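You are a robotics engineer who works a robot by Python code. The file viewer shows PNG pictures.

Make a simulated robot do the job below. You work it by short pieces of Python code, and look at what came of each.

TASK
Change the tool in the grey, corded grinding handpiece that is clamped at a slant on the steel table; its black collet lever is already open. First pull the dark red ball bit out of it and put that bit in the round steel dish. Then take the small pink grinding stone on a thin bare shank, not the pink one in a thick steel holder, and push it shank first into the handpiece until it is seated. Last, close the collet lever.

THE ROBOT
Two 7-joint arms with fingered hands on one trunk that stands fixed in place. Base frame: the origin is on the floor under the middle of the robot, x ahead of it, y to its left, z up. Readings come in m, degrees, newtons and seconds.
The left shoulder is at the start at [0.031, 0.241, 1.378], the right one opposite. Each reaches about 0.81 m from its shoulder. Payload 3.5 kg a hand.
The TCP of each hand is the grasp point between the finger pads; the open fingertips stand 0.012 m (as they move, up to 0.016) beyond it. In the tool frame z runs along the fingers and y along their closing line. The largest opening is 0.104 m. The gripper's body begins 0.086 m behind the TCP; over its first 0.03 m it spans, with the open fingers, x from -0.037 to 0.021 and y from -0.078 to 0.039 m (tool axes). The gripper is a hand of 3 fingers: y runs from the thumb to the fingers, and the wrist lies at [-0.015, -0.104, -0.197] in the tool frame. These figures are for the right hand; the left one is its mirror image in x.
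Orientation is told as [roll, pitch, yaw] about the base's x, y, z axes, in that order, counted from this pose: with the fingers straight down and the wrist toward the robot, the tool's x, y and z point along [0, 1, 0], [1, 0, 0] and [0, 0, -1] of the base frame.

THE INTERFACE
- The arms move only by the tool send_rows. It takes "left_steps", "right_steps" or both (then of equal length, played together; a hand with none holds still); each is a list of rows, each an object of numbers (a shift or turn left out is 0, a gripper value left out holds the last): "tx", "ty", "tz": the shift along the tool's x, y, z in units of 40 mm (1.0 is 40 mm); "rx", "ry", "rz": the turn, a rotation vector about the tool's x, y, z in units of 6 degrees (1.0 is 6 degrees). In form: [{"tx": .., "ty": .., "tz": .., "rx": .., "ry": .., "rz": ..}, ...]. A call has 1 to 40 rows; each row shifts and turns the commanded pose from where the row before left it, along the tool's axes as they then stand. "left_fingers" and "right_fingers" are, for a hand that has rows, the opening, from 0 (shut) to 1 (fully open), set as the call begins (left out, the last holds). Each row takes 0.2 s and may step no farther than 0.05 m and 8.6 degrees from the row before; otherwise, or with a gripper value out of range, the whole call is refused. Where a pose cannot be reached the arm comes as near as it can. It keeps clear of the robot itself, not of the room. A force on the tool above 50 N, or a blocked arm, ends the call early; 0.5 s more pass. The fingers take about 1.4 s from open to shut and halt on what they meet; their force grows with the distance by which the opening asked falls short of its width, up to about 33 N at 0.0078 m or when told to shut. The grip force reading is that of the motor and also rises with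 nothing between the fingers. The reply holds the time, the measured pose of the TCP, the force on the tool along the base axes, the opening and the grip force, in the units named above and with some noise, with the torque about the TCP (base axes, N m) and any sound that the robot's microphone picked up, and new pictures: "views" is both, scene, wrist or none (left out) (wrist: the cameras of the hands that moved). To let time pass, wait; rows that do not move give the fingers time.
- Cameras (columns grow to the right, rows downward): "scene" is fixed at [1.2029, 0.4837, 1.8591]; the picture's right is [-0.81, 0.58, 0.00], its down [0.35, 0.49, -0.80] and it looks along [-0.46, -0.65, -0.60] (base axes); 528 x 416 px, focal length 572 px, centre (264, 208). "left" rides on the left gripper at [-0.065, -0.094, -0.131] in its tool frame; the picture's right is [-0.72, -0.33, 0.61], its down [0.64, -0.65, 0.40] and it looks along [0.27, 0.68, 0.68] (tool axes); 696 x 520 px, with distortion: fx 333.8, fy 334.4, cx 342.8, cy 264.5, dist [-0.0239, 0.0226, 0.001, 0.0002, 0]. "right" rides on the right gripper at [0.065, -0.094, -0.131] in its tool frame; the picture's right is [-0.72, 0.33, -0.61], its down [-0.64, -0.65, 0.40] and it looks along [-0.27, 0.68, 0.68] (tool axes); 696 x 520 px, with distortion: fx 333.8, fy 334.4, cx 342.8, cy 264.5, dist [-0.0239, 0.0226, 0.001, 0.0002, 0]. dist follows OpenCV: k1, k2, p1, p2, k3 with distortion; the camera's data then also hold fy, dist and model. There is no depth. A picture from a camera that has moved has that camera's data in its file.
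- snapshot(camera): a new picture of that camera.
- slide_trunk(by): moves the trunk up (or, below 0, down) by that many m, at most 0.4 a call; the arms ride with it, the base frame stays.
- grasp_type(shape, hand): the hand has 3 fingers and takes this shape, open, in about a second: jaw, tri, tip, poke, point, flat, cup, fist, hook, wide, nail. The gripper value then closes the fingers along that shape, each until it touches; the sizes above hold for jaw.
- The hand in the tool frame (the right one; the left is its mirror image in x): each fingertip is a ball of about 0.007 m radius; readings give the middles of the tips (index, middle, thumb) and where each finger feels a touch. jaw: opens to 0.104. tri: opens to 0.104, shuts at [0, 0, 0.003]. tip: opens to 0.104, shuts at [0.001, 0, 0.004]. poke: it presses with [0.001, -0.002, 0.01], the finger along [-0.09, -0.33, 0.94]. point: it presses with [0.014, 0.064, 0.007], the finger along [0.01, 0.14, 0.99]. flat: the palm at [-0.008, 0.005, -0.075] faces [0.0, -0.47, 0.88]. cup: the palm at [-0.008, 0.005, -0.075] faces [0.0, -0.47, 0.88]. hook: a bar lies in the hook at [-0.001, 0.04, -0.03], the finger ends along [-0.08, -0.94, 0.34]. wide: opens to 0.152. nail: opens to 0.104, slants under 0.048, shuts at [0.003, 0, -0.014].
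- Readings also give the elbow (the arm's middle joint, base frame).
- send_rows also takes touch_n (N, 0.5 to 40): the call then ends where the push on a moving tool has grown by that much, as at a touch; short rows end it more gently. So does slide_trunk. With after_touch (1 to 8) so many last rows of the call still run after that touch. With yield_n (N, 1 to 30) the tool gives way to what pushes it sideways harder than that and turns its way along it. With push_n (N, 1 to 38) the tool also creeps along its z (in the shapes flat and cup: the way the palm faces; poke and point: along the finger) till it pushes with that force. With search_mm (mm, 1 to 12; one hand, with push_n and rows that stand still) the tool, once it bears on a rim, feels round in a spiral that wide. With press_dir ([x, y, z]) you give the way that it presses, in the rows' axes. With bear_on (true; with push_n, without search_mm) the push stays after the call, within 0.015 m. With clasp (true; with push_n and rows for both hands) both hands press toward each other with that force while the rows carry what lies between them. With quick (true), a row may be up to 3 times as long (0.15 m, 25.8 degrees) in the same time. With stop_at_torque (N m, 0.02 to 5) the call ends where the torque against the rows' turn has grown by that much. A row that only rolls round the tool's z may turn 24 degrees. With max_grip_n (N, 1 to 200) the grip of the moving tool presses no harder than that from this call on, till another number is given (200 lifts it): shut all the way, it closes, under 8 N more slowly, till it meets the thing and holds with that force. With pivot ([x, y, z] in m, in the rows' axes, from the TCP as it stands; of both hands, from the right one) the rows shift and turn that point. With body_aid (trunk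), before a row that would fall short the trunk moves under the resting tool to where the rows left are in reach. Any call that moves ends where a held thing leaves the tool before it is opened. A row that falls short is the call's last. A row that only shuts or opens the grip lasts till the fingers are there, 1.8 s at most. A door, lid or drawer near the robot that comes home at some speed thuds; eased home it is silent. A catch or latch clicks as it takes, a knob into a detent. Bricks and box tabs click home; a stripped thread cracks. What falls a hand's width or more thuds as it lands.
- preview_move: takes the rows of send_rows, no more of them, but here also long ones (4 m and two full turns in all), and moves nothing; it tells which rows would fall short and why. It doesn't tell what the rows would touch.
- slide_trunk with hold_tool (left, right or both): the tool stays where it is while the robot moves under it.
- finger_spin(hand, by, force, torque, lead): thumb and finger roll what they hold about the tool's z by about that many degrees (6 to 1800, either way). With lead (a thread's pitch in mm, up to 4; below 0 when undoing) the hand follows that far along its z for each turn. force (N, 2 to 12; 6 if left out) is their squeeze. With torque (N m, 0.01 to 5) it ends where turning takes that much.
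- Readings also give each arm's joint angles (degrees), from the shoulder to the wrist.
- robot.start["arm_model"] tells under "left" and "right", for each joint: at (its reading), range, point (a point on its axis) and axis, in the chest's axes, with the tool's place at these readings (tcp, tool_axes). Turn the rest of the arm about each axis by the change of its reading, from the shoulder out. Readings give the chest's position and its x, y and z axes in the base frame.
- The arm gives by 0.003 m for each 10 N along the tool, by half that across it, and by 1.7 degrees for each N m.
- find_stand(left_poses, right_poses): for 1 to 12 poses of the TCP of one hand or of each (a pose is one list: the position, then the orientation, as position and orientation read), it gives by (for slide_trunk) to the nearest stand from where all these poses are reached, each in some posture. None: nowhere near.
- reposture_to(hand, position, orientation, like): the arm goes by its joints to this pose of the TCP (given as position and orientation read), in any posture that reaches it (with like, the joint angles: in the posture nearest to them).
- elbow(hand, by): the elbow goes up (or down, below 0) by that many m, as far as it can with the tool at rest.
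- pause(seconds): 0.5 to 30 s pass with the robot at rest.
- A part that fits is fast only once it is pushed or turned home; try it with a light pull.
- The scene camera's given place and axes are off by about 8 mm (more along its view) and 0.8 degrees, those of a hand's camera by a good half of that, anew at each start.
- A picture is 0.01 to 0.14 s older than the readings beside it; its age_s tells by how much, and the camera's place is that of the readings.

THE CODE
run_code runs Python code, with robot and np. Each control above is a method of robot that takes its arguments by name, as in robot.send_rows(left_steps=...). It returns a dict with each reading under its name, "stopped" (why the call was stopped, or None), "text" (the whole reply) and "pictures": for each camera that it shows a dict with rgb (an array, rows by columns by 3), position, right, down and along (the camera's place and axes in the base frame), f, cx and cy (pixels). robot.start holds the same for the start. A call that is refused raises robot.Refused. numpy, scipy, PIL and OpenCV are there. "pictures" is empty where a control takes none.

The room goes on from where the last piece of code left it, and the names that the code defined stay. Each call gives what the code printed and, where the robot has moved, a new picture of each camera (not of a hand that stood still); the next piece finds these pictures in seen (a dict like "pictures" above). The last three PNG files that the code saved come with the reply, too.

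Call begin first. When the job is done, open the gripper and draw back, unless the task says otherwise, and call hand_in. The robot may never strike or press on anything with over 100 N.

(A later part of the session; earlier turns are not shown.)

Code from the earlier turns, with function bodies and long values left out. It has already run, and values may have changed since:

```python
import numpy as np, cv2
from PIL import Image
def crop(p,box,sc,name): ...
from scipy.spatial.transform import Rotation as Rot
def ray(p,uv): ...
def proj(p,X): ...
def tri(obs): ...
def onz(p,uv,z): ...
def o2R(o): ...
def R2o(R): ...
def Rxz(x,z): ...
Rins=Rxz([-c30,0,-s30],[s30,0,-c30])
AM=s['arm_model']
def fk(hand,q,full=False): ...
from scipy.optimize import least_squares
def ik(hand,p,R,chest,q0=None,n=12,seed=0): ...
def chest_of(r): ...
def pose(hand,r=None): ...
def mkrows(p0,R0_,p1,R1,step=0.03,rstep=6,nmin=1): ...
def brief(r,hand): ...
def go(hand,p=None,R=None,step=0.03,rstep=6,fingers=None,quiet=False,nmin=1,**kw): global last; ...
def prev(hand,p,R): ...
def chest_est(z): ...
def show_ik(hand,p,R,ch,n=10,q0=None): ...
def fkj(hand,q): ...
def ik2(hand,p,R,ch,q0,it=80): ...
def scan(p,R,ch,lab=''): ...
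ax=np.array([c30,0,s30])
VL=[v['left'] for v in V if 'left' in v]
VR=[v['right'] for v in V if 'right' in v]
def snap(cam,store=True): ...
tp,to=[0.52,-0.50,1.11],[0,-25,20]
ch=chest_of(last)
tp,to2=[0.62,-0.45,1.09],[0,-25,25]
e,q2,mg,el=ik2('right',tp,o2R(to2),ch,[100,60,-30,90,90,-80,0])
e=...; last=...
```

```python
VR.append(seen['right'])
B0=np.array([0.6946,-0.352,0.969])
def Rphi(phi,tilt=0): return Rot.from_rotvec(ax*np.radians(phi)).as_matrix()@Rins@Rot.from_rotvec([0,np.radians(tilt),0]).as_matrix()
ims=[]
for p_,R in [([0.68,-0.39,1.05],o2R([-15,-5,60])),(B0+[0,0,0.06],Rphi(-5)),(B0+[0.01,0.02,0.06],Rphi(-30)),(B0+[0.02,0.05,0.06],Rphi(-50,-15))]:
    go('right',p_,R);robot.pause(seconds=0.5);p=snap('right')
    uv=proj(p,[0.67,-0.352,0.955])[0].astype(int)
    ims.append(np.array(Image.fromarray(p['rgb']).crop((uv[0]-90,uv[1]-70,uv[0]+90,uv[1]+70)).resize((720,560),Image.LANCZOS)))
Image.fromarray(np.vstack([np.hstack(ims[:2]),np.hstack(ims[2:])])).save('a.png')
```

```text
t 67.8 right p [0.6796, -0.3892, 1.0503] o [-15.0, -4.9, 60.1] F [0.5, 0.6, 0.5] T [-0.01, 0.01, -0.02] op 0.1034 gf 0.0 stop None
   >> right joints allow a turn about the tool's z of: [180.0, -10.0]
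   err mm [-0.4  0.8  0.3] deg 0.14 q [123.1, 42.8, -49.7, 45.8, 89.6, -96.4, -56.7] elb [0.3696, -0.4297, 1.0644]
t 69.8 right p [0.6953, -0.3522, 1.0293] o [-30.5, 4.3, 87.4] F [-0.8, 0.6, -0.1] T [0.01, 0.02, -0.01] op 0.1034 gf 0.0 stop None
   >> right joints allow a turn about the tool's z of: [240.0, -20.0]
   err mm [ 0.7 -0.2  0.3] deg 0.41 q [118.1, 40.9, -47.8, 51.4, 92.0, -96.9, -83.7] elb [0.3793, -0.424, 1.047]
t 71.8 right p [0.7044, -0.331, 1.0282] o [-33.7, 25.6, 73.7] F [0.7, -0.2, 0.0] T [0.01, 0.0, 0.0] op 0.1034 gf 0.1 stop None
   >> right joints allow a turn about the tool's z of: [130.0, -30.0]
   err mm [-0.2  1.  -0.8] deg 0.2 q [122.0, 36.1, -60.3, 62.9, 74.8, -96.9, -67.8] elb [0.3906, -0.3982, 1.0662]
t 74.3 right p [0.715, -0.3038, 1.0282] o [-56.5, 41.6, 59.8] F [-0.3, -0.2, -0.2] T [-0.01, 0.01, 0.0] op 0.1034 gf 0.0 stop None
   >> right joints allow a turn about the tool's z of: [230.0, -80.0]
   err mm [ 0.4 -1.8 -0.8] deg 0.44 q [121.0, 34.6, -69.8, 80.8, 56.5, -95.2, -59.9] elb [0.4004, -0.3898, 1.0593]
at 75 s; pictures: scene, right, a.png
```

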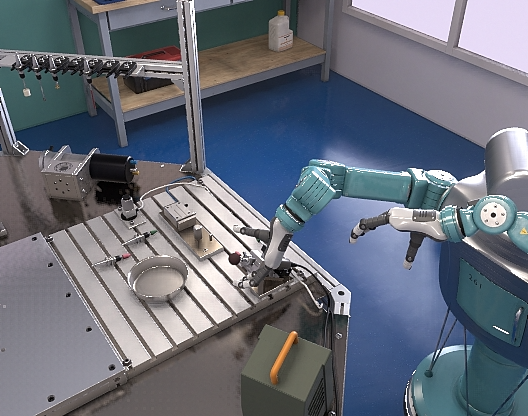

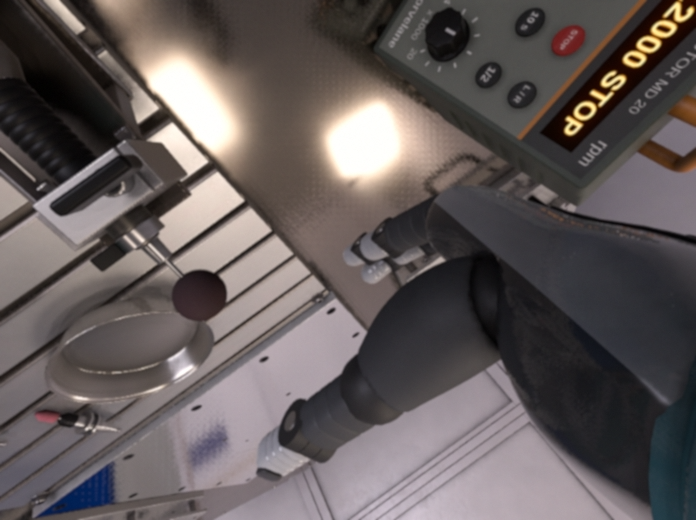

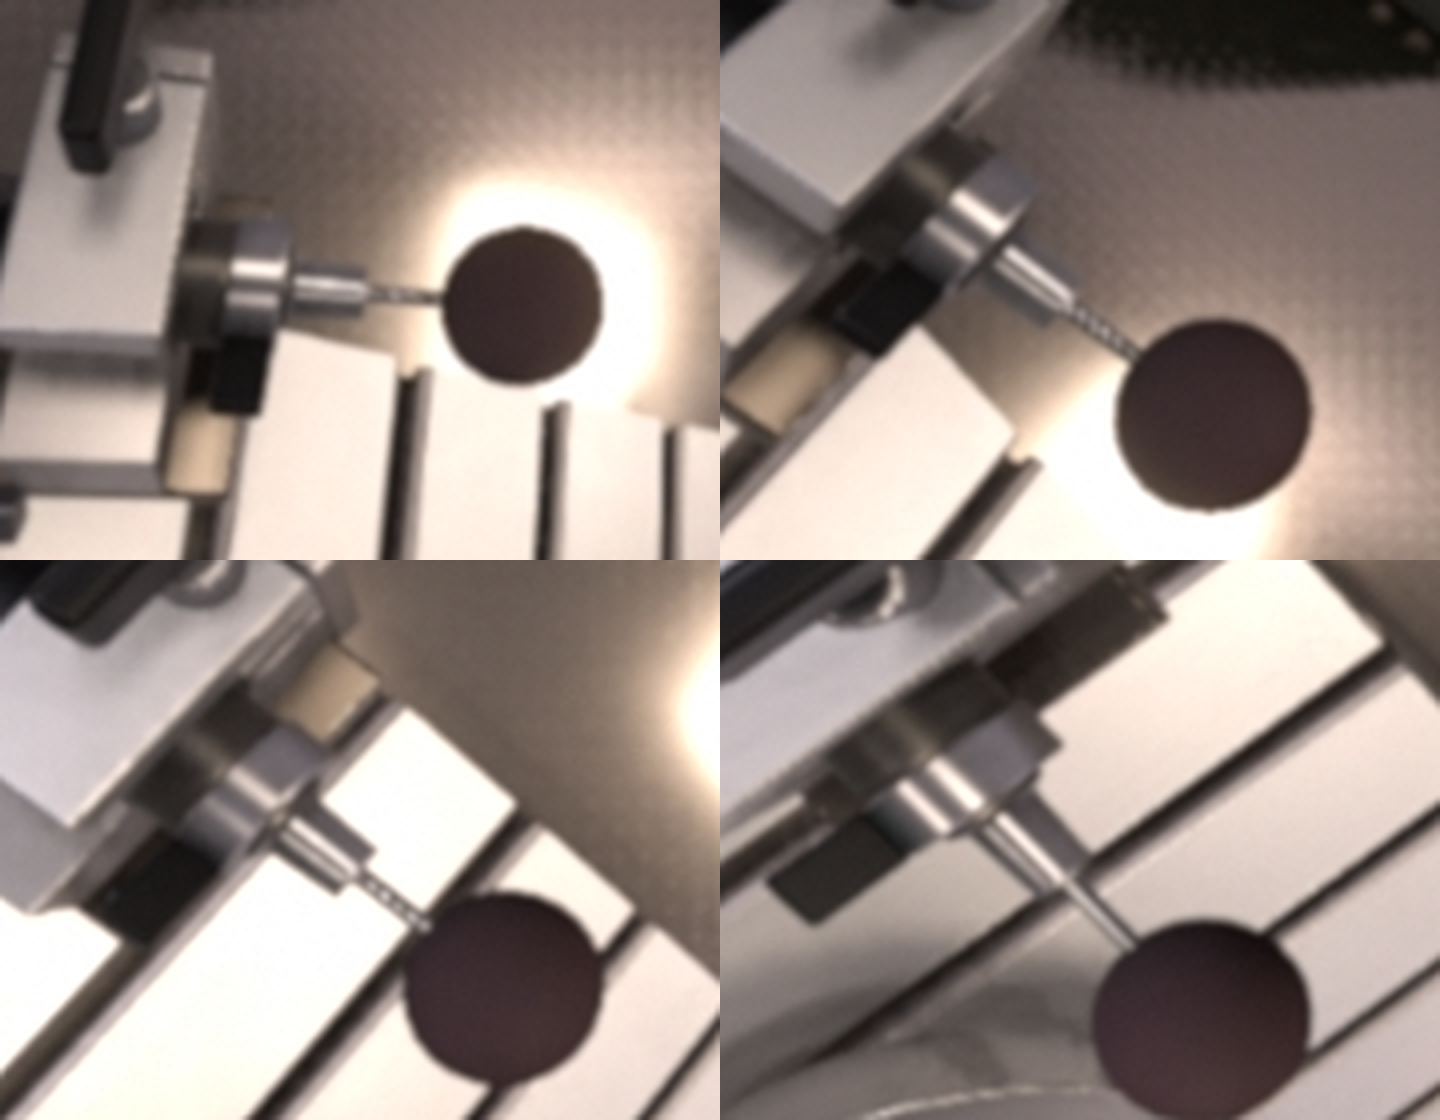

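```python
from scipy.ndimage import map_coordinates, gaussian_filter
def camray(p,uv):
    uv=np.atleast_2d(np.array(uv,float))
    if 'dist' in p:
        K=np.array([[p['f'],0,p['cx']],[0,p['fy'],p['cy']],[0,0,1.]])
        xy=cv2.undistortPoints(uv[:,None,:],K,np.array(p['dist']))[:,0]
    else: xy=(uv-[p['cx'],p['cy']])/p['f']
    d=np.c_[xy,np.ones(len(xy))];return d/np.linalg.norm(d,axis=1)[:,None]
def camproj(p,c):
    c=np.atleast_2d(c).astype(float)
    if 'dist' in p:
        K=np.array([[p['f'],0,p['cx']],[0,p['fy'],p['cy']],[0,0,1.]])
        return cv2.projectPoints(c,np.zeros(3),np.zeros(3),K,np.array(p['dist']))[0][:,0]
    return c[:,:2]/c[:,2:]*p['f']+[p['cx'],p['cy']]
def camR(p):
    R=np.stack([p['right'],p['down'],p['along']],1);U,_,Vt=np.linalg.svd(R);return U@Vt
def cone(d,a,n=72):
    u=np.cross(d,[0,1,0.]);u/=np.linalg.norm(u);v=np.cross(d,u);t=np.linspace(0,2*np.pi,n,endpoint=False)
    return np.cos(a)*d+np.sin(a)*(np.cos(t)[:,None]*u+np.sin(t)[:,None]*v)
def fitball(p,B,rad=0.0125):
    c=camR(p).T@(B-p['position']);a=np.arcsin(rad/np.linalg.norm(c));d=c/np.linalg.norm(c)
    im=p['rgb'].astype(float);uv=camproj(p,d)[0];rp=a*p['f']
    if not(rp<uv[0]<im.shape[1]-rp and rp<uv[1]<im.shape[0]-rp): return None
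    Y,X=np.mgrid[:im.shape[0],:im.shape[1]]
    g=gaussian_filter(im,(0.8,0.8,0))
    m=(np.hypot(X-uv[0],Y-uv[1])<rp*1.8)&(g[...,0]>1.17*g[...,1])&(g[...,0]<105)&(g[...,2]>g[...,1]*0.98)
    if m.sum()<rp*rp: return None
    d=camray(p,[X[m].mean(),Y[m].mean()])[0]
    G=im[...,1]
    for it,w in enumerate([0.35,0.2,0.15]):
        ss=np.linspace(1-w,1+w,41)
        prof=np.array([map_coordinates(G,camproj(p,cone(d,a*k))[:,::-1].T,order=3) for k in ss])
        gr=np.gradient(gaussian_filter(prof,(1,0)),axis=0);k=gr.argmax(0);st=gr.max(0)
        E=np.array([cone(d,a*ss[k[i]])[i] for i in range(72)])[(k>1)&(k<39)&(st>0.6)]
        def f(x):
            dd=np.array([x[0],x[1],1]);dd/=np.linalg.norm(dd);return (np.arccos(E@dd)-x[2])*p['f']
        r_=least_squares(f,[d[0]/d[2],d[1]/d[2],a],loss='cauchy',f_scale=0.3)
        d=np.array([r_.x[0],r_.x[1],1]);d/=np.linalg.norm(d);a=r_.x[2]
    return d,a,float(np.median(np.abs(r_.fun))),len(E)
OB=[]
for cam,L in (('right',VR),('left',VL)):
    for i,p in enumerate(L):
        f=fitball(p,B0)
        if f:
            rr_=np.linalg.norm(B0-p['position']);print(cam,i,camproj(p,f[0])[0].round(2),(camproj(p,f[0])-proj(p,B0))[0].round(1),'range %.3f rad %.2f'%(rr_,rr_*np.sin(f[1])*1000),'res %.2f'%f[2],f[3])
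            OB.append((cam,i,p,f))
```

```text
right 0 [284.55 187.38] [-1.   1.2] range 0.424 rad 13.75 res 0.12 72
right 1 [334.11 132.38] [-0.8  0.5] range 0.365 rad 13.81 res 0.10 72
right 2 [244.89 354.42] [-2.2  1.7] range 0.422 rad 13.90 res 0.09 72
right 3 [244.32 354.59] [-1.8  2. ] range 0.423 rad 13.90 res 0.10 72
right 4 [306.93 294.13] [-0.6  0.2] range 0.370 rad 14.11 res 0.15 70
right 5 [306.89 293.01] [-1.5  0.5] range 0.370 rad 14.07 res 0.09 70
right 6 [197.97 227.31] [-1.  -0.1] range 0.228 rad 14.21 res 0.03 72
right 7 [282.51 247.92] [-1.8  0. ] range 0.327 rad 14.05 res 0.10 72
right 8 [190.69 282.39] [-1.5  1. ] range 0.407 rad 13.94 res 0.09 72
right 9 [191.72 283.58] [-1.6 -0.3] range 0.407 rad 13.95 res 0.08 72
right 10 [141.18 310.67] [-2.1 -0.4] range 0.337 rad 13.96 res 0.09 72
right 11 [213.65 249.58] [-2.4 -0.1] range 0.418 rad 13.97 res 0.10 72
right 12 [269.38 234.21] [-1.9 -0.7] range 0.515 rad 14.07 res 0.14 65
right 13 [216.3  238.18] [-1.1  0.2] range 0.400 rad 14.07 res 0.08 69
right 14 [200.28 296.14] [-1.8 -1.3] range 0.319 rad 13.93 res 0.09 72
right 15 [256.41 304.92] [-1.9  1.8] range 0.247 rad 13.96 res 0.12 72
right 16 [249.21 321.24] [-6.1  3.5] range 0.209 rad 14.13 res 0.12 72
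right 17 [238.95 313.32] [-3.4  6.2] range 0.209 rad 14.10 res 0.15 71
right 18 [199.73 294.78] [-6.8  7.5] range 0.205 rad 14.25 res 0.17 72
left 0 [674.37 134.93] [ 2.8 -1.2] range 0.587 rad 14.41 res 0.06 70
left 1 [682.93  66.58] [ 3.6 -2.2] range 0.515 rad 14.41 res 0.06 50
left 2 [684.43  65.65] [ 1.8 -3. ] range 0.514 rad 14.39 res 0.07 47
left 3 [499.33 311.13] [-1.  1.] range 0.532 rad 14.41 res 0.07 72
left 4 [452.36 258.6 ] [-0.8 -0.6] range 0.475 rad 14.42 res 0.07 72
left 5 [489.55 299.45] [-1.2 -0.9] range 0.328 rad 14.43 res 0.10 72
left 6 [392.36 278.11] [-1.2  0.6] range 0.364 rad 14.53 res 0.11 72
left 7 [296.62 307.54] [-2.8  1.6] range 0.429 rad 15.21 res 0.14 38
left 8 [445.51 236.43] [-1. -1.] range 0.522 rad 14.40 res 0.07 72
at 75 s; pictures: none, as the robot has not moved
```

```python
def blob(p,X,col,rad=0.02):
    uv=proj(p,X)[0];c=camR(p).T@(X-p['position'])
    if c[2]<0.05: return None
    rp=rad/c[2]*p['f']
    im=p['rgb'].astype(float)
    if not(8<uv[0]<im.shape[1]-8 and 8<uv[1]<im.shape[0]-8): return None
    Y,Xx=np.mgrid[:im.shape[0],:im.shape[1]]
    if col=='pink': w=(im[...,0]-im[...,1])/(im[...,0]+im[...,1]+20);m=w>0.14
    else: w=(im[...,1]-im[...,0])/(im[...,0]+im[...,1]+20);m=w>0.08
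    m&=np.hypot(Xx-uv[0],Y-uv[1])<rp
    if m.sum()<15: return None
    return np.array([Xx[m].mean(),Y[m].mean()]),m.sum()*(np.linalg.norm(c)/p['f'])**2*(c[2]/np.linalg.norm(c))**3*1e6
PK=np.array([0.593,-0.49,0.838]);GR=np.array([0.514,-0.508,0.838])
OS=[]
for cam,L in (('right',VR),('left',VL)):
    for i,p in enumerate(L):
        for col,X in (('pink',PK),('green',GR)):
            b=blob(p,X,col)
            if b: print(cam,i,col,b[0].round(1),(b[0]-proj(p,X)[0]).round(1),round(b[1]));OS.append((cam,i,p,col,b))
```

```text
right 0 pink [281.5 343.5] [-0.7 -1.8] 242
right 0 green [263.6 405. ] [-1.2 -0.4] 93
right 1 pink [322.4 323.1] [-1.7 -2.6] 241
right 1 green [306.2 392.4] [-2.9 -2.5] 95
right 7 pink [143.3 472.8] [1.3 2.7] 223
right 8 pink [133.2 507.5] [0.5 0.3] 241
right 9 pink [133.6 507.6] [ 0.6 -1.5] 242
right 11 pink [164.2 454. ] [-0.1 -0.4] 248
right 12 pink [239.5 386.3] [-1.8  0.3] 228
right 12 green [208.9 437.6] [-2.2  1.8] 110
right 13 pink [164.3 451.1] [ 1.1 -0.2] 246
left 3 pink [627.5 289.6] [-4.8  3. ] 174
left 4 pink [590.4 239.5] [-4.2  2.4] 176
left 4 green [664.1 210.5] [-4.1  2.8] 122
left 6 pink [523.  235.4] [-3.9  4.1] 168
left 6 green [587.3 197.3] [-3.5  4.1] 120
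left 7 pink [389.6 253.3] [-3.2  3.9] 168
left 7 green [424.4 218. ] [-3.   3.4] 109
left 8 pink [566.2 216.8] [-4.   1.9] 168
left 8 green [628.9 189.7] [-3.7  1.7] 121
at 75 s; pictures: none, as the robot has not moved
```

```python
CAL={'right':np.zeros(6),'left':np.zeros(6)}
def corr(p,cam,x=None):
    x=CAL[cam] if x is None else x
    R=camR(p);R2=R@Rot.from_rotvec(x[3:]).as_matrix()
    q=dict(p);q['position']=np.array(p['position'])+R@x[:3];q['right'],q['down'],q['along']=R2.T;return q
def resid(x):
    cal={'right':x[:6],'left':x[6:12]};B=x[12:15];rad=x[15];bias={'right':x[16],'left':x[17]}
    pts={('right','pink'):x[18:21],('left','pink'):x[21:24],('right','green'):x[24:27],('left','green'):x[27:30]}
    out=[x[:3]/0.003,x[3:6]/np.radians(0.35),x[6:9]/0.003,x[9:12]/np.radians(0.35),x[16:18]/0.3,(x[18:21]-x[21:24])/0.003,(x[24:27]-x[27:30])/0.003]
    for cam,i,p,f in OB:
        if f[3]<60: continue
        q=corr(p,cam,cal[cam]);c=camR(q).T@(B-q['position']);n=np.linalg.norm(c)
        sg=np.hypot(0.0004/n,np.radians(0.1))
        out.append(np.cross(c/n,f[0])/sg);out.append([((np.arcsin(rad/n)-f[1])*p['f']+bias[cam])/0.08])
    for cam,i,p,col,b in OS:
        if col=='green' and b[1]<105 or b[0][1]>500: continue
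        q=corr(p,cam,cal[cam]);out.append((proj(q,pts[cam,col])[0]-b[0])/1.0)
    return np.concatenate(out)
x0=np.r_[np.zeros(12),B0,0.0142,0,0,PK,PK,GR,GR]
sol=least_squares(resid,x0,x_scale=1e-3,loss='soft_l1',f_scale=2);x=sol.x
sd=np.sqrt(np.diag(np.linalg.inv(sol.jac.T@sol.jac)))
print('right',x[:3]*1000,np.degrees(x[3:6]),sd[:3]*1000,np.degrees(sd[3:6]));print('left',x[6:9]*1000,np.degrees(x[9:12]),sd[6:9]*1000)
print('ball',x[12:16],sd[12:16]*1000,x[16:18]);print(x[18:].reshape(-1,3));print(np.sqrt(np.mean(sol.fun**2)))
CAL={'right':x[:6].copy(),'left':x[6:12].copy()};BALL=x[12:15].copy()
for cam,i,p,f in OB: print(cam,i,(camproj(p,f[0])-proj(corr(p,cam),BALL))[0].round(1),end='; ')
```

```text
right [1.6    0.0444 0.1068] [ 0.2252  0.4373 -0.139 ] [0.9528 0.8464 0.8545] [0.1459 0.1592 0.1335]
left [-0.4319 -2.1539  3.1735] [0.1037 0.1242 0.0303] [1.2319 1.4593 1.5047]
ball [ 0.6948 -0.3536  0.9723  0.0141] [0.7182 0.4823 0.5734 0.1108] [-0.1955  0.1449]
[[ 0.5991 -0.4921  0.8373]
 [ 0.5995 -0.4913  0.8376]
 [ 0.5182 -0.5103  0.8363]
 [ 0.5191 -0.5103  0.837 ]]
0.8034511720009971
right 0 [0.3 0.8]; right 1 [-0.2  0.2]; right 2 [-0.3  1.1]; right 3 [0.1 1.3]; right 4 [ 0.6 -0.1]; right 5 [-0.4  0.2]; right 6 [0.9 0.1]; right 7 [-0.1 -0.6]; right 8 [0.5 0.9]; right 9 [ 0.4 -0.5]; right 10 [ 0.  -0.2]; right 11 [-0.7 -0.2]; right 12 [-0.4 -1. ]; right 13 [0.5 0.2]; right 14 [-0.  -1.4]; right 15 [ 0.  -0.5]; right 16 [-3.3 -0.6]; right 17 [1.2 0.6]; right 18 [-0.3  0.6]; left 0 [0.1 0.1]; left 1 [-0.   0.6]; left 2 [-1.9 -0.2]; left 3 [-0.3  1. ]; left 4 [ 0.2 -0.3]; left 5 [-0.6 -0.5]; left 6 [0.6 0.7]; left 7 [-0.   0.9]; left 8 [-0.  -0.7];
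at 75 s; pictures: none, as the robot has not moved
```

```python
def rect(q,O,a,srange,trange,ppm=8,grid=10,gain=1.0,label='',b=None):
    a=np.array(a)/np.linalg.norm(a)
    if b is None: b=np.cross(a,O-q['position']);b/=np.linalg.norm(b)
    ss=np.arange(srange[0],srange[1],1/ppm);tt=np.arange(trange[0],trange[1],1/ppm)
    S,T=np.meshgrid(ss,tt);X=O+S[...,None]*a/1000+T[...,None]*b/1000
    c=(X.reshape(-1,3)-q['position'])@camR(q)
    xn,yn=c[:,0]/c[:,2],c[:,1]/c[:,2]
    if 'dist' in q:
        k1,k2,p1,p2,k3=q['dist'];r2=xn**2+yn**2;f=1+k1*r2+k2*r2**2
        xn,yn=xn*f+2*p1*xn*yn+p2*(r2+2*xn**2),yn*f+p1*(r2+2*yn**2)+2*p2*xn*yn
    u=(xn*q['f']+q['cx']).reshape(S.shape).astype(np.float32);v=(yn*q.get('fy',q['f'])+q['cy']).reshape(S.shape).astype(np.float32)
    im=cv2.remap(q['rgb'],u,v,cv2.INTER_CUBIC)
    if gain!=1: im=(255*(im/255.)**(1/gain)).astype(np.uint8)
    im=np.ascontiguousarray(im)
    if grid:
        for s_ in np.arange(np.ceil(srange[0]/grid)*grid,srange[1],grid):
            x_=int(round((s_-srange[0])*ppm))
            for t_ in np.arange(np.ceil(trange[0]/grid)*grid,trange[1],grid):
                y_=int(round((t_-trange[0])*ppm));cv2.drawMarker(im,(x_,y_),(0,255,0) if t_==0 else (0,200,255),cv2.MARKER_CROSS,7,1)
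            cv2.putText(im,'%d'%s_,(x_-10,12),cv2.FONT_HERSHEY_SIMPLEX,0.4,(255,255,0),1)
    cv2.putText(im,label+' b=%s'%np.round(b,2),(3,im.shape[0]-5),cv2.FONT_HERSHEY_SIMPLEX,0.45,(255,255,0),1)
    return im
AX=ax.copy()
ims=[rect(corr(L[i],cam),BALL,AX,(-230,20),(-22,22),5,10,1.4,cam+str(i)) for cam,L,i in [('left',VL,6),('left',VL,4),('right',VR,1),('right',VR,4),('right',VR,13)]]
Image.fromarray(np.vstack(ims)).save('a.png')
ims=[rect(corr(L[i],cam),BALL,AX,(-65,16),(-27,27),8,5,1.4,cam+str(i)) for cam,L,i in [('left',VL,5),('right',VR,6),('right',VR,15),('right',VR,16),('right',VR,17),('right',VR,18)]]
Image.fromarray(np.vstack([np.hstack(ims[i:i+2]) for i in (0,2,4)])).save('b.png')
```

```text
at 75 s; pictures: a.png, b.png
```

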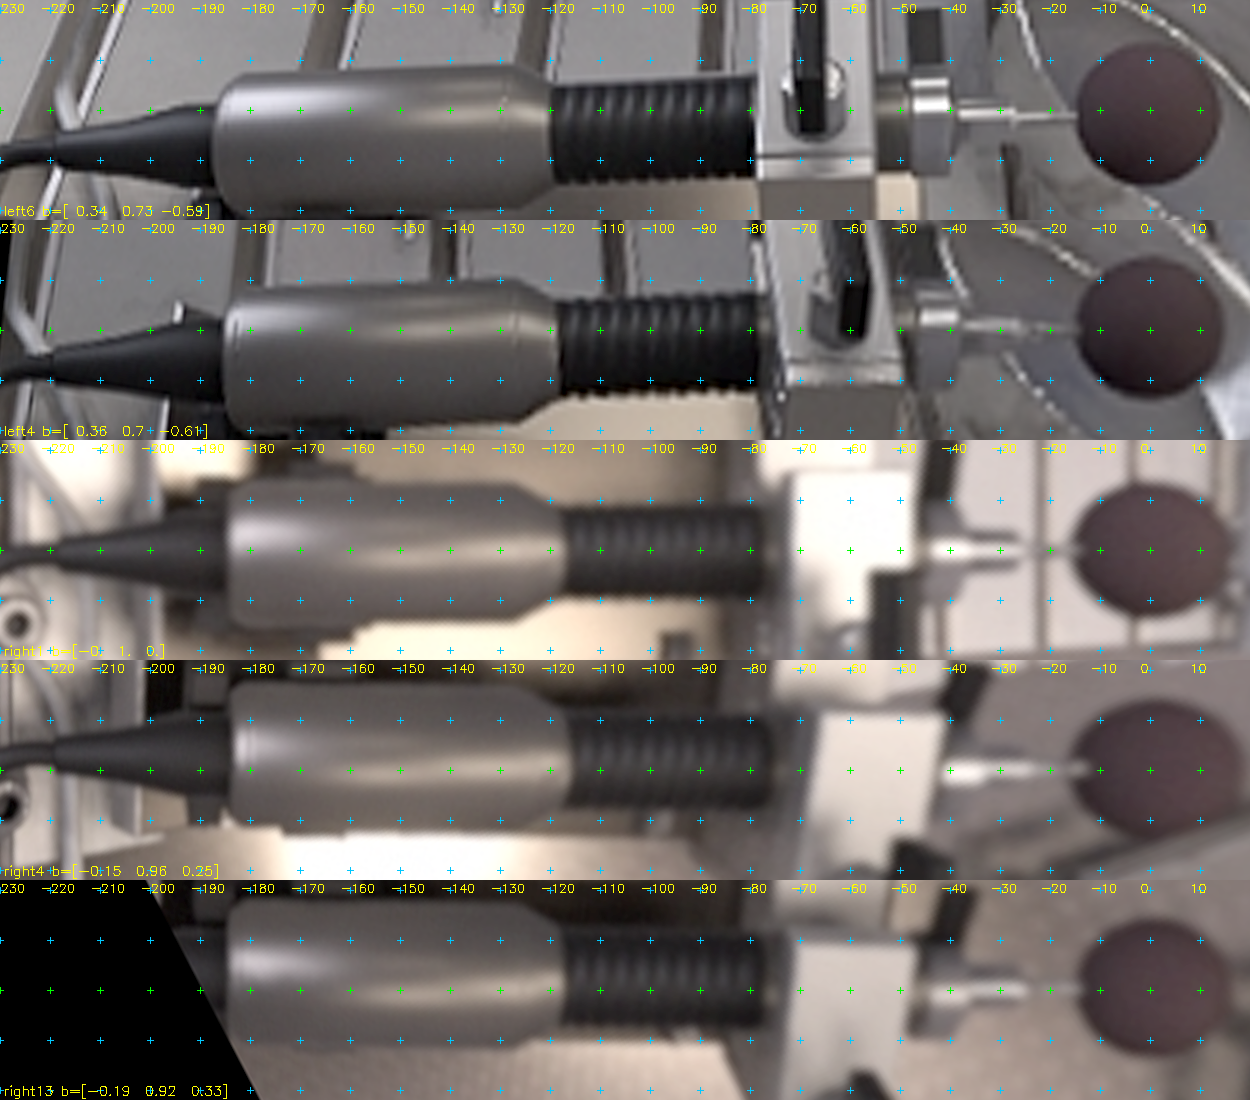

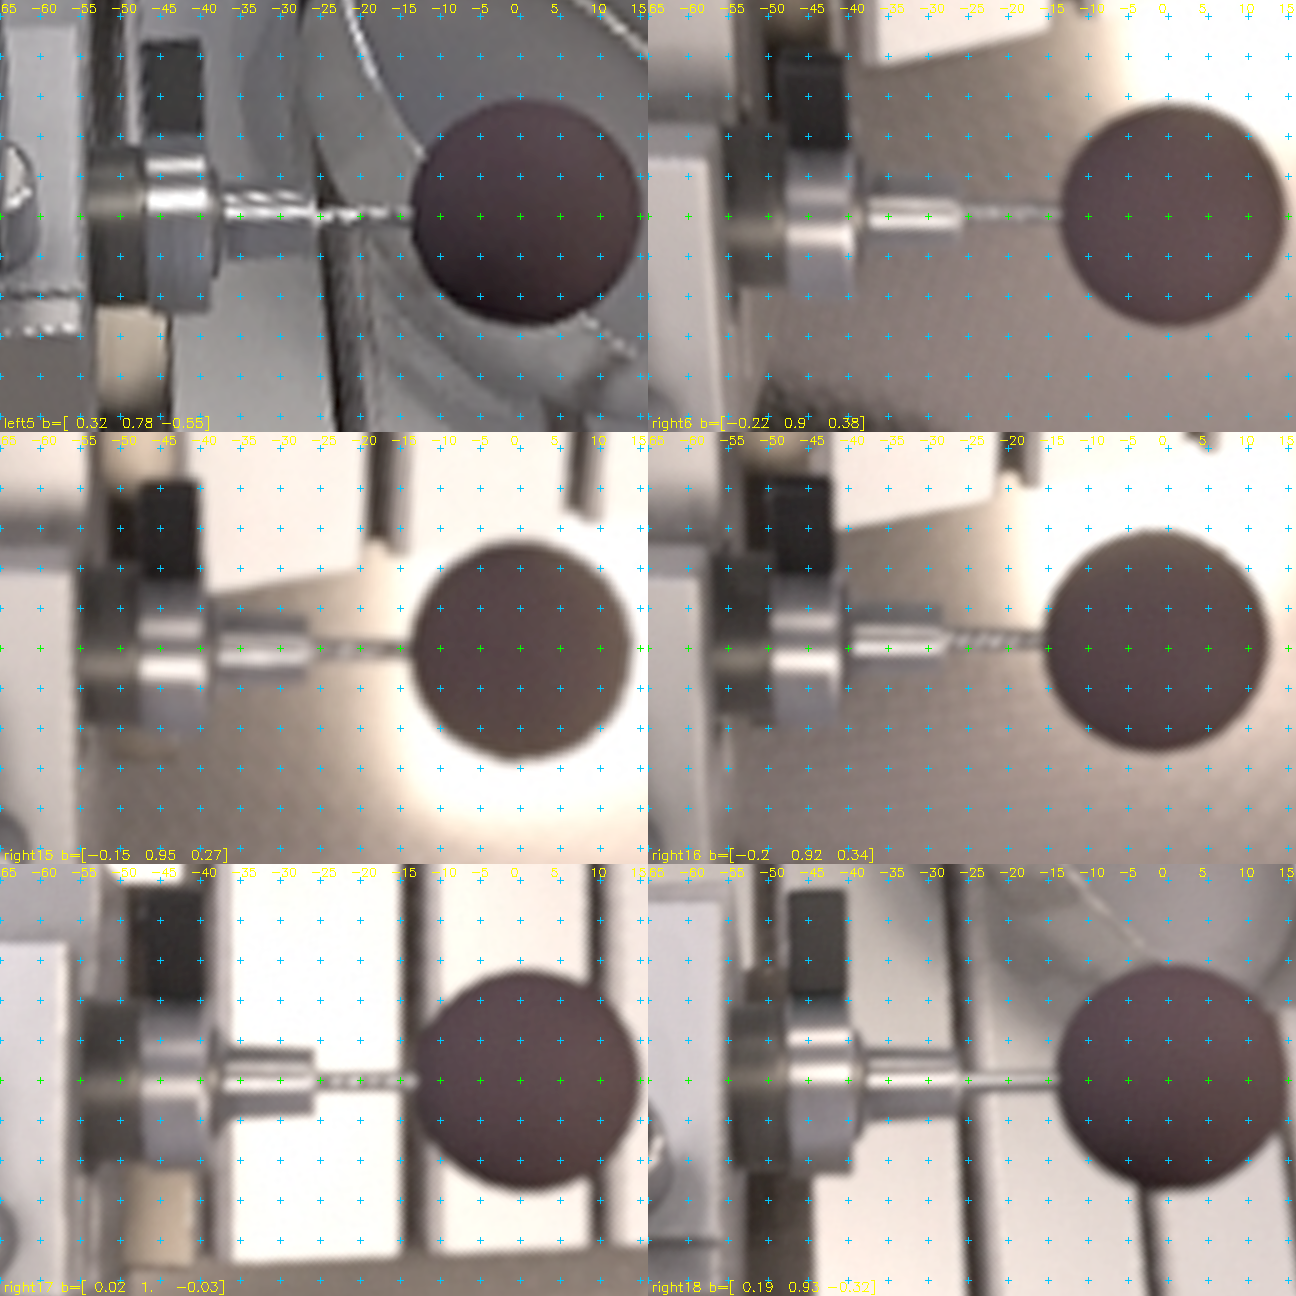

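```python
el_=np.radians(32.7);AX=np.array([np.cos(el_),0,np.sin(el_)]);NN=np.array([-np.sin(el_),0,np.cos(el_)]);YY=np.array([0,1.,0])
NOSE=BALL-0.0263*AX
Rins=Rxz(-AX,-NN)
def Rphi(phi,tilt=0): return Rot.from_rotvec(AX*np.radians(phi)).as_matrix()@Rins@Rot.from_rotvec([0,np.radians(tilt),0]).as_matrix()
ch=chest_of(last);rng=np.random.default_rng(1);res=[]
camL=np.array([-0.065,-0.094,-0.131]);RL=np.array([[-0.72,-0.33,0.61],[0.64,-0.65,0.40],[0.27,0.68,0.68]]).T
HP=np.array([[0,0.01,0.005],[0,0.05,-0.05],[0,-0.05,-0.05],[0,0.04,-0.1],[0,-0.07,-0.1],[0.015,-0.104,-0.197],camL])
rgL=np.array(AM['left']['range']);qc=np.array([125.8,-10,-65.7,47.9,71.8,-50.5,16.0])
for k in range(25000):
    q=qc+rng.normal(0,1,7)*[18,8,25,20,35,25,40]
    if np.min(np.minimum(q-rgL[:,0],rgL[:,1]-q))<6: continue
    a,B,J,pt=fkj('left',q);a=ch[1]@a+ch[0];B=ch[1]@B
    H=a+HP@B.T
    if H[:,1].min()<-0.20 or H[:,2].min()<0.93: continue
    if np.any((H[:,0]>0.66-0.45*np.minimum(H[:,1],0))&(H[:,2]<1.10)): continue
    c=(B@RL).T@(NOSE-H[-1]);u,v=343+334*c[0]/c[2],264+334*c[1]/c[2]
    if c[2]<0 or not(430<u<630 and 90<v<400): continue
    d=NOSE-H[-1];b=np.cross(AX,d);b/=np.linalg.norm(b)
    res.append((np.linalg.norm(d)*(c[2]/np.linalg.norm(c))/abs(b@NN),a,R2o(B),q,H[-1],(u,v),b@NN))
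res.sort(key=lambda t:t[0])
for r_ in res[:8]: print(round(r_[0],3),r_[1].round(3),r_[2].round(),r_[3].round(),r_[4].round(3),np.round(r_[5]),round(r_[6],2))
```

```text
0.259 [ 0.729 -0.156  1.021] [  5. -57. -62.] [ 91.  -2. -43.  64.  75. -28. -27.] [ 0.589 -0.053  1.01 ] [604. 230.] -0.96
0.261 [ 0.665 -0.166  0.938] [-19. -11. -20.] [104.  -7. -58.  66.  47. -70.  51.] [ 0.546 -0.144  1.063] [551. 102.] -0.8
0.269 [ 0.732 -0.178  1.045] [ 25. -35. -71.] [113.  -7. -61.  52.  66. -39. -14.] [ 0.582 -0.092  1.065] [564. 146.] -0.88
0.269 [ 0.691 -0.176  0.97 ] [-22. -13. -17.] [113.  -8. -67.  57.  57. -60.  54.] [ 0.568 -0.149  1.09 ] [594. 180.] -0.77
0.27 [ 0.686 -0.164  0.995] [ 13. -38. -46.] [111.   1. -74.  80.  31. -52.  46.] [ 0.52  -0.124  1.027] [543. 130.] -0.85
0.282 [ 0.715 -0.152  1.037] [ 21. -39. -65.] [103.  -3. -51.  69.  46. -47.   0.] [ 0.559 -0.077  1.055] [567. 146.] -0.89
0.288 [ 0.693 -0.174  0.965] [ -9. -22. -43.] [113.  -4. -70.  56.  71. -49.  21.] [ 0.56  -0.112  1.059] [494. 143.] -0.86
0.292 [ 0.685 -0.183  0.953] [ -7. -32. -50.] [110.   2. -77.  66.  72. -34.  20.] [ 0.549 -0.097  1.02 ] [461. 166.] -0.91
at 75 s; pictures: none, as the robot has not moved
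```

```python
Rg=Rphi(-25)
Pg=BALL-Rg@np.array([-0.001,0,0.003])
go('right',Pg-Rg[:,2]*0.05,Rg,fingers=0.5)
print(last['right_fingertips'])
prev('left',[0.655,-0.17,1.0],[0,-35,-45])
go('left',[0.60,-0.13,1.08],[0,-35,-45],fingers=0.1)
go('left',[0.655,-0.17,1.0],[0,-35,-45],touch_n=8)
```

```text
t 76.4 right p [0.6674, -0.3302, 1.0117] o [-35.4, 21.0, 75.7] F [0.5, 0.8, -0.9] T [0.02, 0.0, 0.0] op 0.0516 gf 0.0 stop None
   >> right joints allow a turn about the tool's z of: [130.0, -120.0]
   err mm [-0.6097  0.9671 -0.4449] deg 0.23 q [118.1, 47.0, -58.1, 80.8, 81.6, -94.0, -61.2] elb [0.3633, -0.4459, 1.0393]
[[0.0057, 0.0327, 0.0044], [-0.0113, 0.033, 0.004], [0.0004, -0.034, 0.0029]]
every row is in reach
left fingertips at the last pose, as now bent (base frame): [[0.685, -0.208, 1.031], [0.698, -0.197, 1.031], [0.621, -0.135, 0.965]]
t 77.6 left p [0.5998, -0.1298, 1.0798] o [0.1, -34.7, -45.0] F [0.4, -0.2, 0.3] T [-0.01, -0.02, 0.02] op 0.034 gf 0.1 stop None
   >> left joints allow a turn about the tool's z of: [10.0, -110.0]
   err mm [-0.2  0.2 -0.2] deg 0.32 q [146.5, 14.2, -99.2, 94.6, 65.4, -35.5, 65.6] elb [0.3827, 0.2867, 1.1745]
t 82.2 left p [0.6545, -0.1698, 1.0016] o [0.1, -34.7, -45.0] F [-0.4, -0.3, 0.9] T [-0.02, 0.02, 0.0] op 0.0103 gf 0.1 stop None
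   >> left joints allow a turn about the tool's z of: [10.0, -90.0]
   err mm [-0.5  0.2  1.6] deg 0.32 q [134.1, 5.4, -101.8, 82.5, 52.6, -30.7, 68.6] elb [0.4191, 0.2414, 1.1193]
at 82 s; pictures: scene, right, left
```

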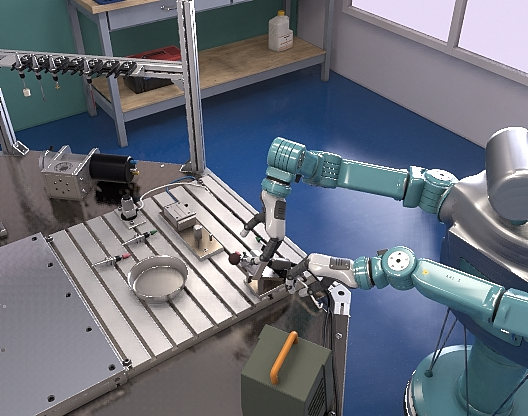

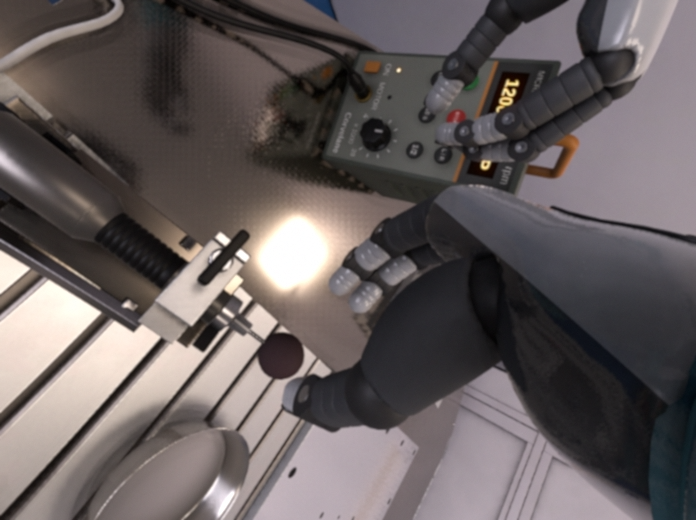

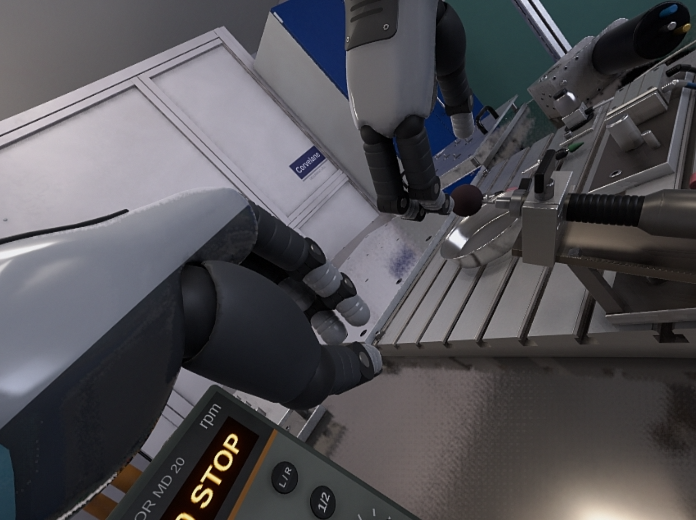

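```python
VR.append(seen['right']);LREF=snap('left');LREFpose=pose('left')
def both(name='a.png',O=None,sr=(-45,55),tr=(-30,30),ppm=9,grid=5):
    global pl_,pr_
    O=NOSE if O is None else O
    pl_=snap('left',False);pr_=snap('right',False)
    Image.fromarray(np.vstack([rect(corr(pl_,'left'),O,AX,sr,tr,ppm,grid,1.4,'left'),rect(corr(pr_,'right'),O,AX,sr,tr,ppm,grid,1.4,'right')])).save(name)
Image.fromarray(np.vstack([rect(corr(LREF,'left'),NOSE,AX,(-200,50),(-25,25),5,10,1.4,'left'),rect(corr(VR[-1],'right'),NOSE,AX,(-200,50),(-25,25),5,10,1.4,'right')])).save('b.png')
go('right',Pg,Rg,step=0.01,touch_n=4)
both()
```

```text
t 84.7 right p [0.6921, -0.3529, 0.9743] o [-35.4, 21.0, 75.6] F [0.1, 0.7, 0.2] T [0.0, 0.0, 0.01] op 0.0515 gf 0.0 stop None
   >> right joints allow a turn about the tool's z of: [140.0, -110.0]
   err mm [-0.3909 -0.602   0.2885] deg 0.3 q [112.2, 47.8, -58.8, 76.9, 79.7, -87.9, -66.8] elb [0.3626, -0.4508, 1.0222]
at 85 s; pictures: scene, right, b.png, a.png
```

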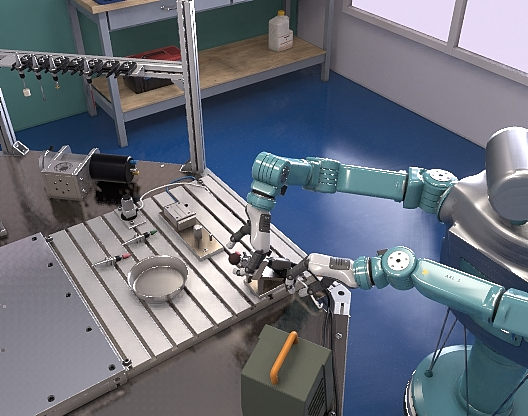

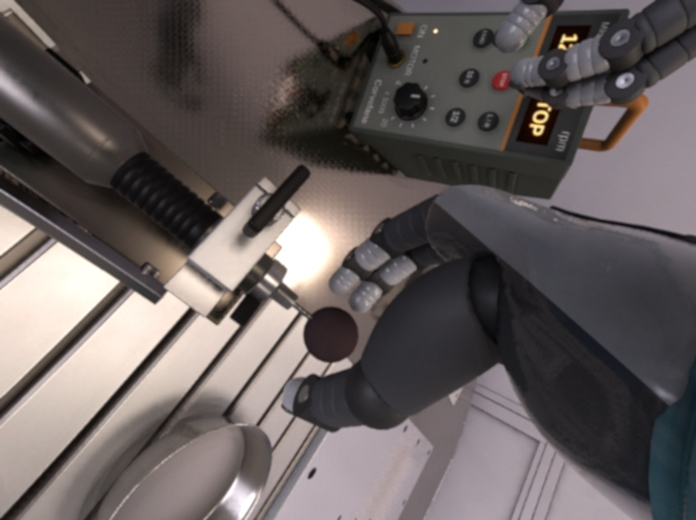

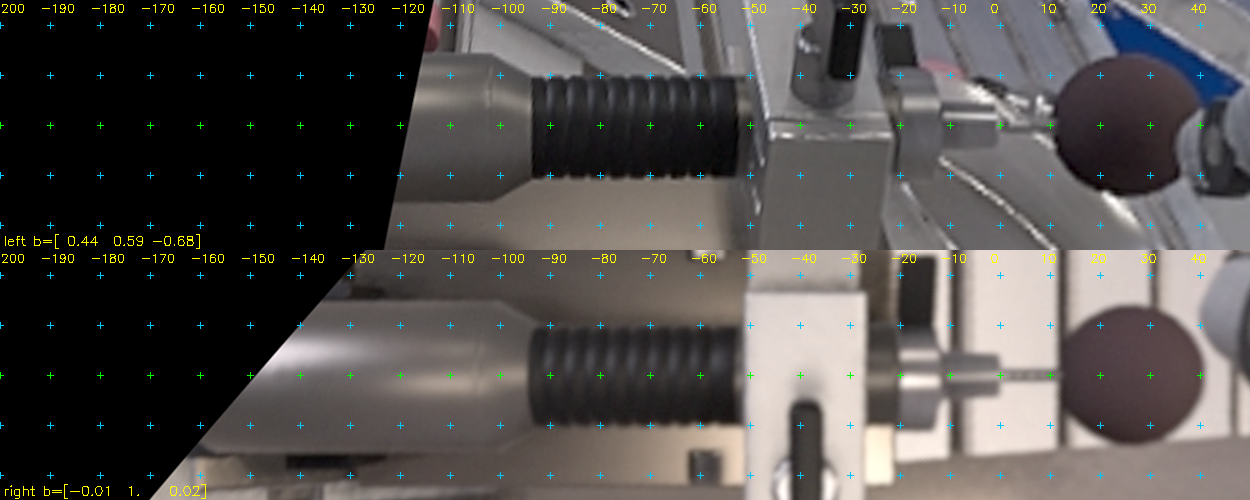

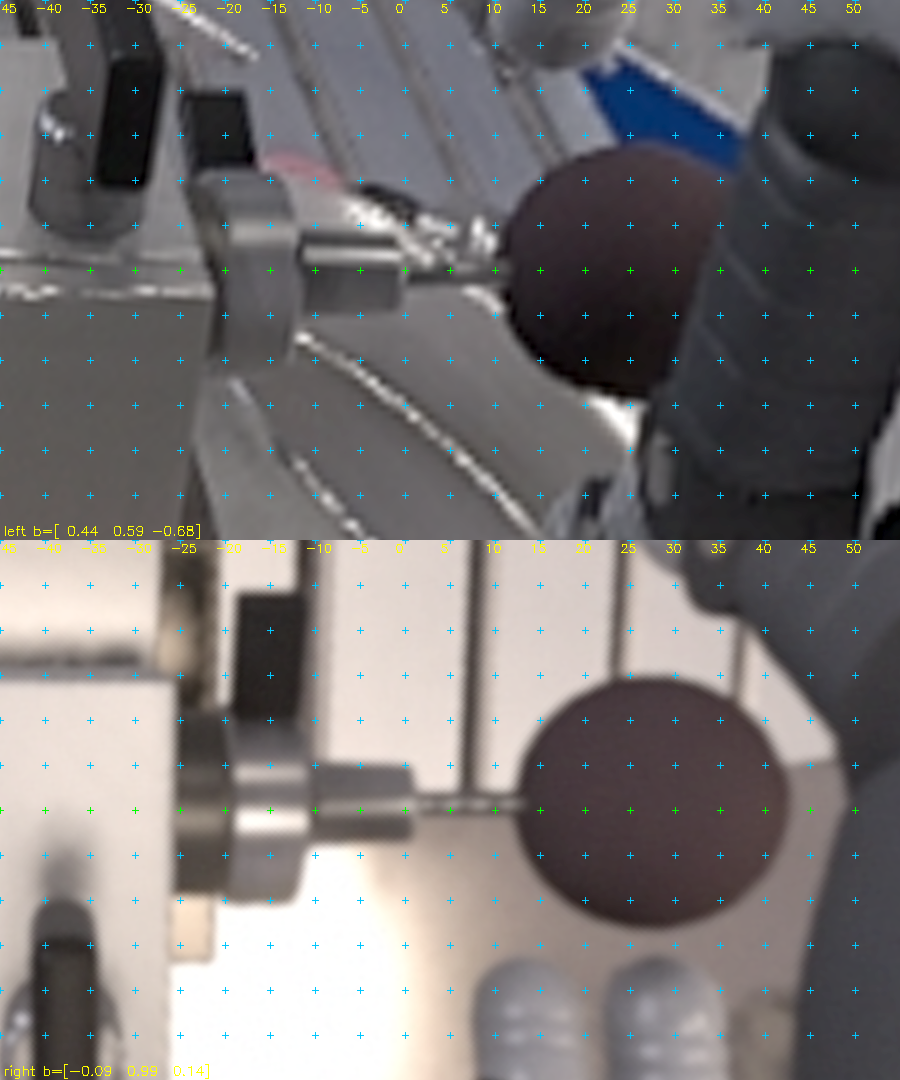

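```python
def tips(hand='right',r=None):
    r=r or last;p,R=pose(hand,r);return p+np.array(r[hand+'_fingertips'])@R.T
def overlay(q,pts,box,sc,name=None,rad=None):
    im=np.array(Image.fromarray(q['rgb']).crop(box).resize((int((box[2]-box[0])*sc),int((box[3]-box[1])*sc)),Image.LANCZOS))
    for X in np.atleast_2d(pts):
        uv=(proj(q,X)[0]+0.5-box[:2])*sc
        cv2.drawMarker(im,(int(uv[0]),int(uv[1])),(0,255,0),cv2.MARKER_CROSS,9,1)
        if rad: cv2.circle(im,(int(uv[0]),int(uv[1])),int(rad/np.linalg.norm(X-q['position'])*q['f']*sc),(0,255,0),1)
    if name: Image.fromarray(im).save(name)
    return im
T=tips();print(((T-BALL)@np.stack([AX,YY,NN],1))*1000, (pose('right')[1].T@(BALL-pose('right')[0]))*1000)
a=overlay(corr(pr_,'right'),T,(250,220,450,440),3,rad=0.007);b=overlay(corr(pl_,'left'),T,(380,90,580,310),3,rad=0.007)
Image.fromarray(np.hstack([a,b])).save('b.png')
last=robot.send_rows(right_steps=[{}]*1,right_fingers=0.36,max_grip_n=7);brief(last,'right');print(last['right_fingertips'])
last=robot.send_rows(right_steps=[{}]*8,right_fingers=0.0,max_grip_n=7);print(last['text'])
both()
```

```text
[[ -6.8156  28.3654 -14.7726]
 [ 10.185   28.7796 -14.5275]
 [ -1.6335 -31.3163  15.0682]] [-1.172   0.7548  3.1533]
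t 85.9 right p [0.6919, -0.3528, 0.9743] o [-35.4, 21.0, 75.6] F [0.1, 0.3, 0.6] T [0.04, 0.01, 0.01] op 0.0378 gf 0.0 stop None
   >> right joints allow a turn about the tool's z of: [140.0, -110.0]
[[0.0058, 0.0259, 0.0045], [-0.011, 0.0263, 0.0038], [-0.0002, -0.0257, 0.0033]]
t: 88.5
left_position: [0.6547, -0.1693, 1.0017]
left_orientation: [0.1, -34.7, -45.0]
left_wrist_force: [-0.3, -0.7, 0.4]
left_mean force: [0.0, -0.1, -0.06]
left_ft_torque: [0.01, -0.01, 0.02]
left_opening: 0.0103
left_grip_force: 0.1
left_shape: jaw
left_fingertips: [[-0.0057, 0.0115, 0.0039], [0.0107, 0.012, 0.0044], [0.0002, -0.012, 0.0033]]
left_joint angles: [134.1, 5.4, -101.8, 82.5, 52.6, -30.7, 68.6]
left_elbow: [0.4191, 0.2414, 1.1193]
right_position: [0.6924, -0.3514, 0.9735]
right_orientation: [-35.4, 21.0, 75.6]
right_wrist_force: [1.3, 3.9, -0.3]
right_mean force: [0.41, 2.01, 0.0]
right_ft_torque: [0.04, 0.03, 0.03]
right_opening: 0.0242
right_grip_force: 7.0
right_shape: jaw
right_fingertips: [[0.0056, 0.0179, 0.0038], [-0.0113, 0.0181, 0.0047], [-0.0005, -0.0201, 0.0028]]
right_touch: [[0.0038, 0.0131, 0.0046], [-0.0095, 0.0124, 0.004], [-0.0018, -0.0135, 0.0024]]
right_joint angles: [112.1, 47.9, -58.8, 77.1, 79.7, -87.9, -66.8]
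right_elbow: [0.3626, -0.4508, 1.0222]
right joints allow a turn about the tool's z of: [140.0, -110.0]
trunk travel left (down, up): [-0.1, 0.654]
chest position: [0.1222, -0.0004, 1.0052]
chest axes: [[0.9405, -0.0001, -0.3397], [0.0, 1.0, -0.0002], [0.3397, 0.0002, 0.9405]]
at 89 s; pictures: scene, right, b.png, a.png
```

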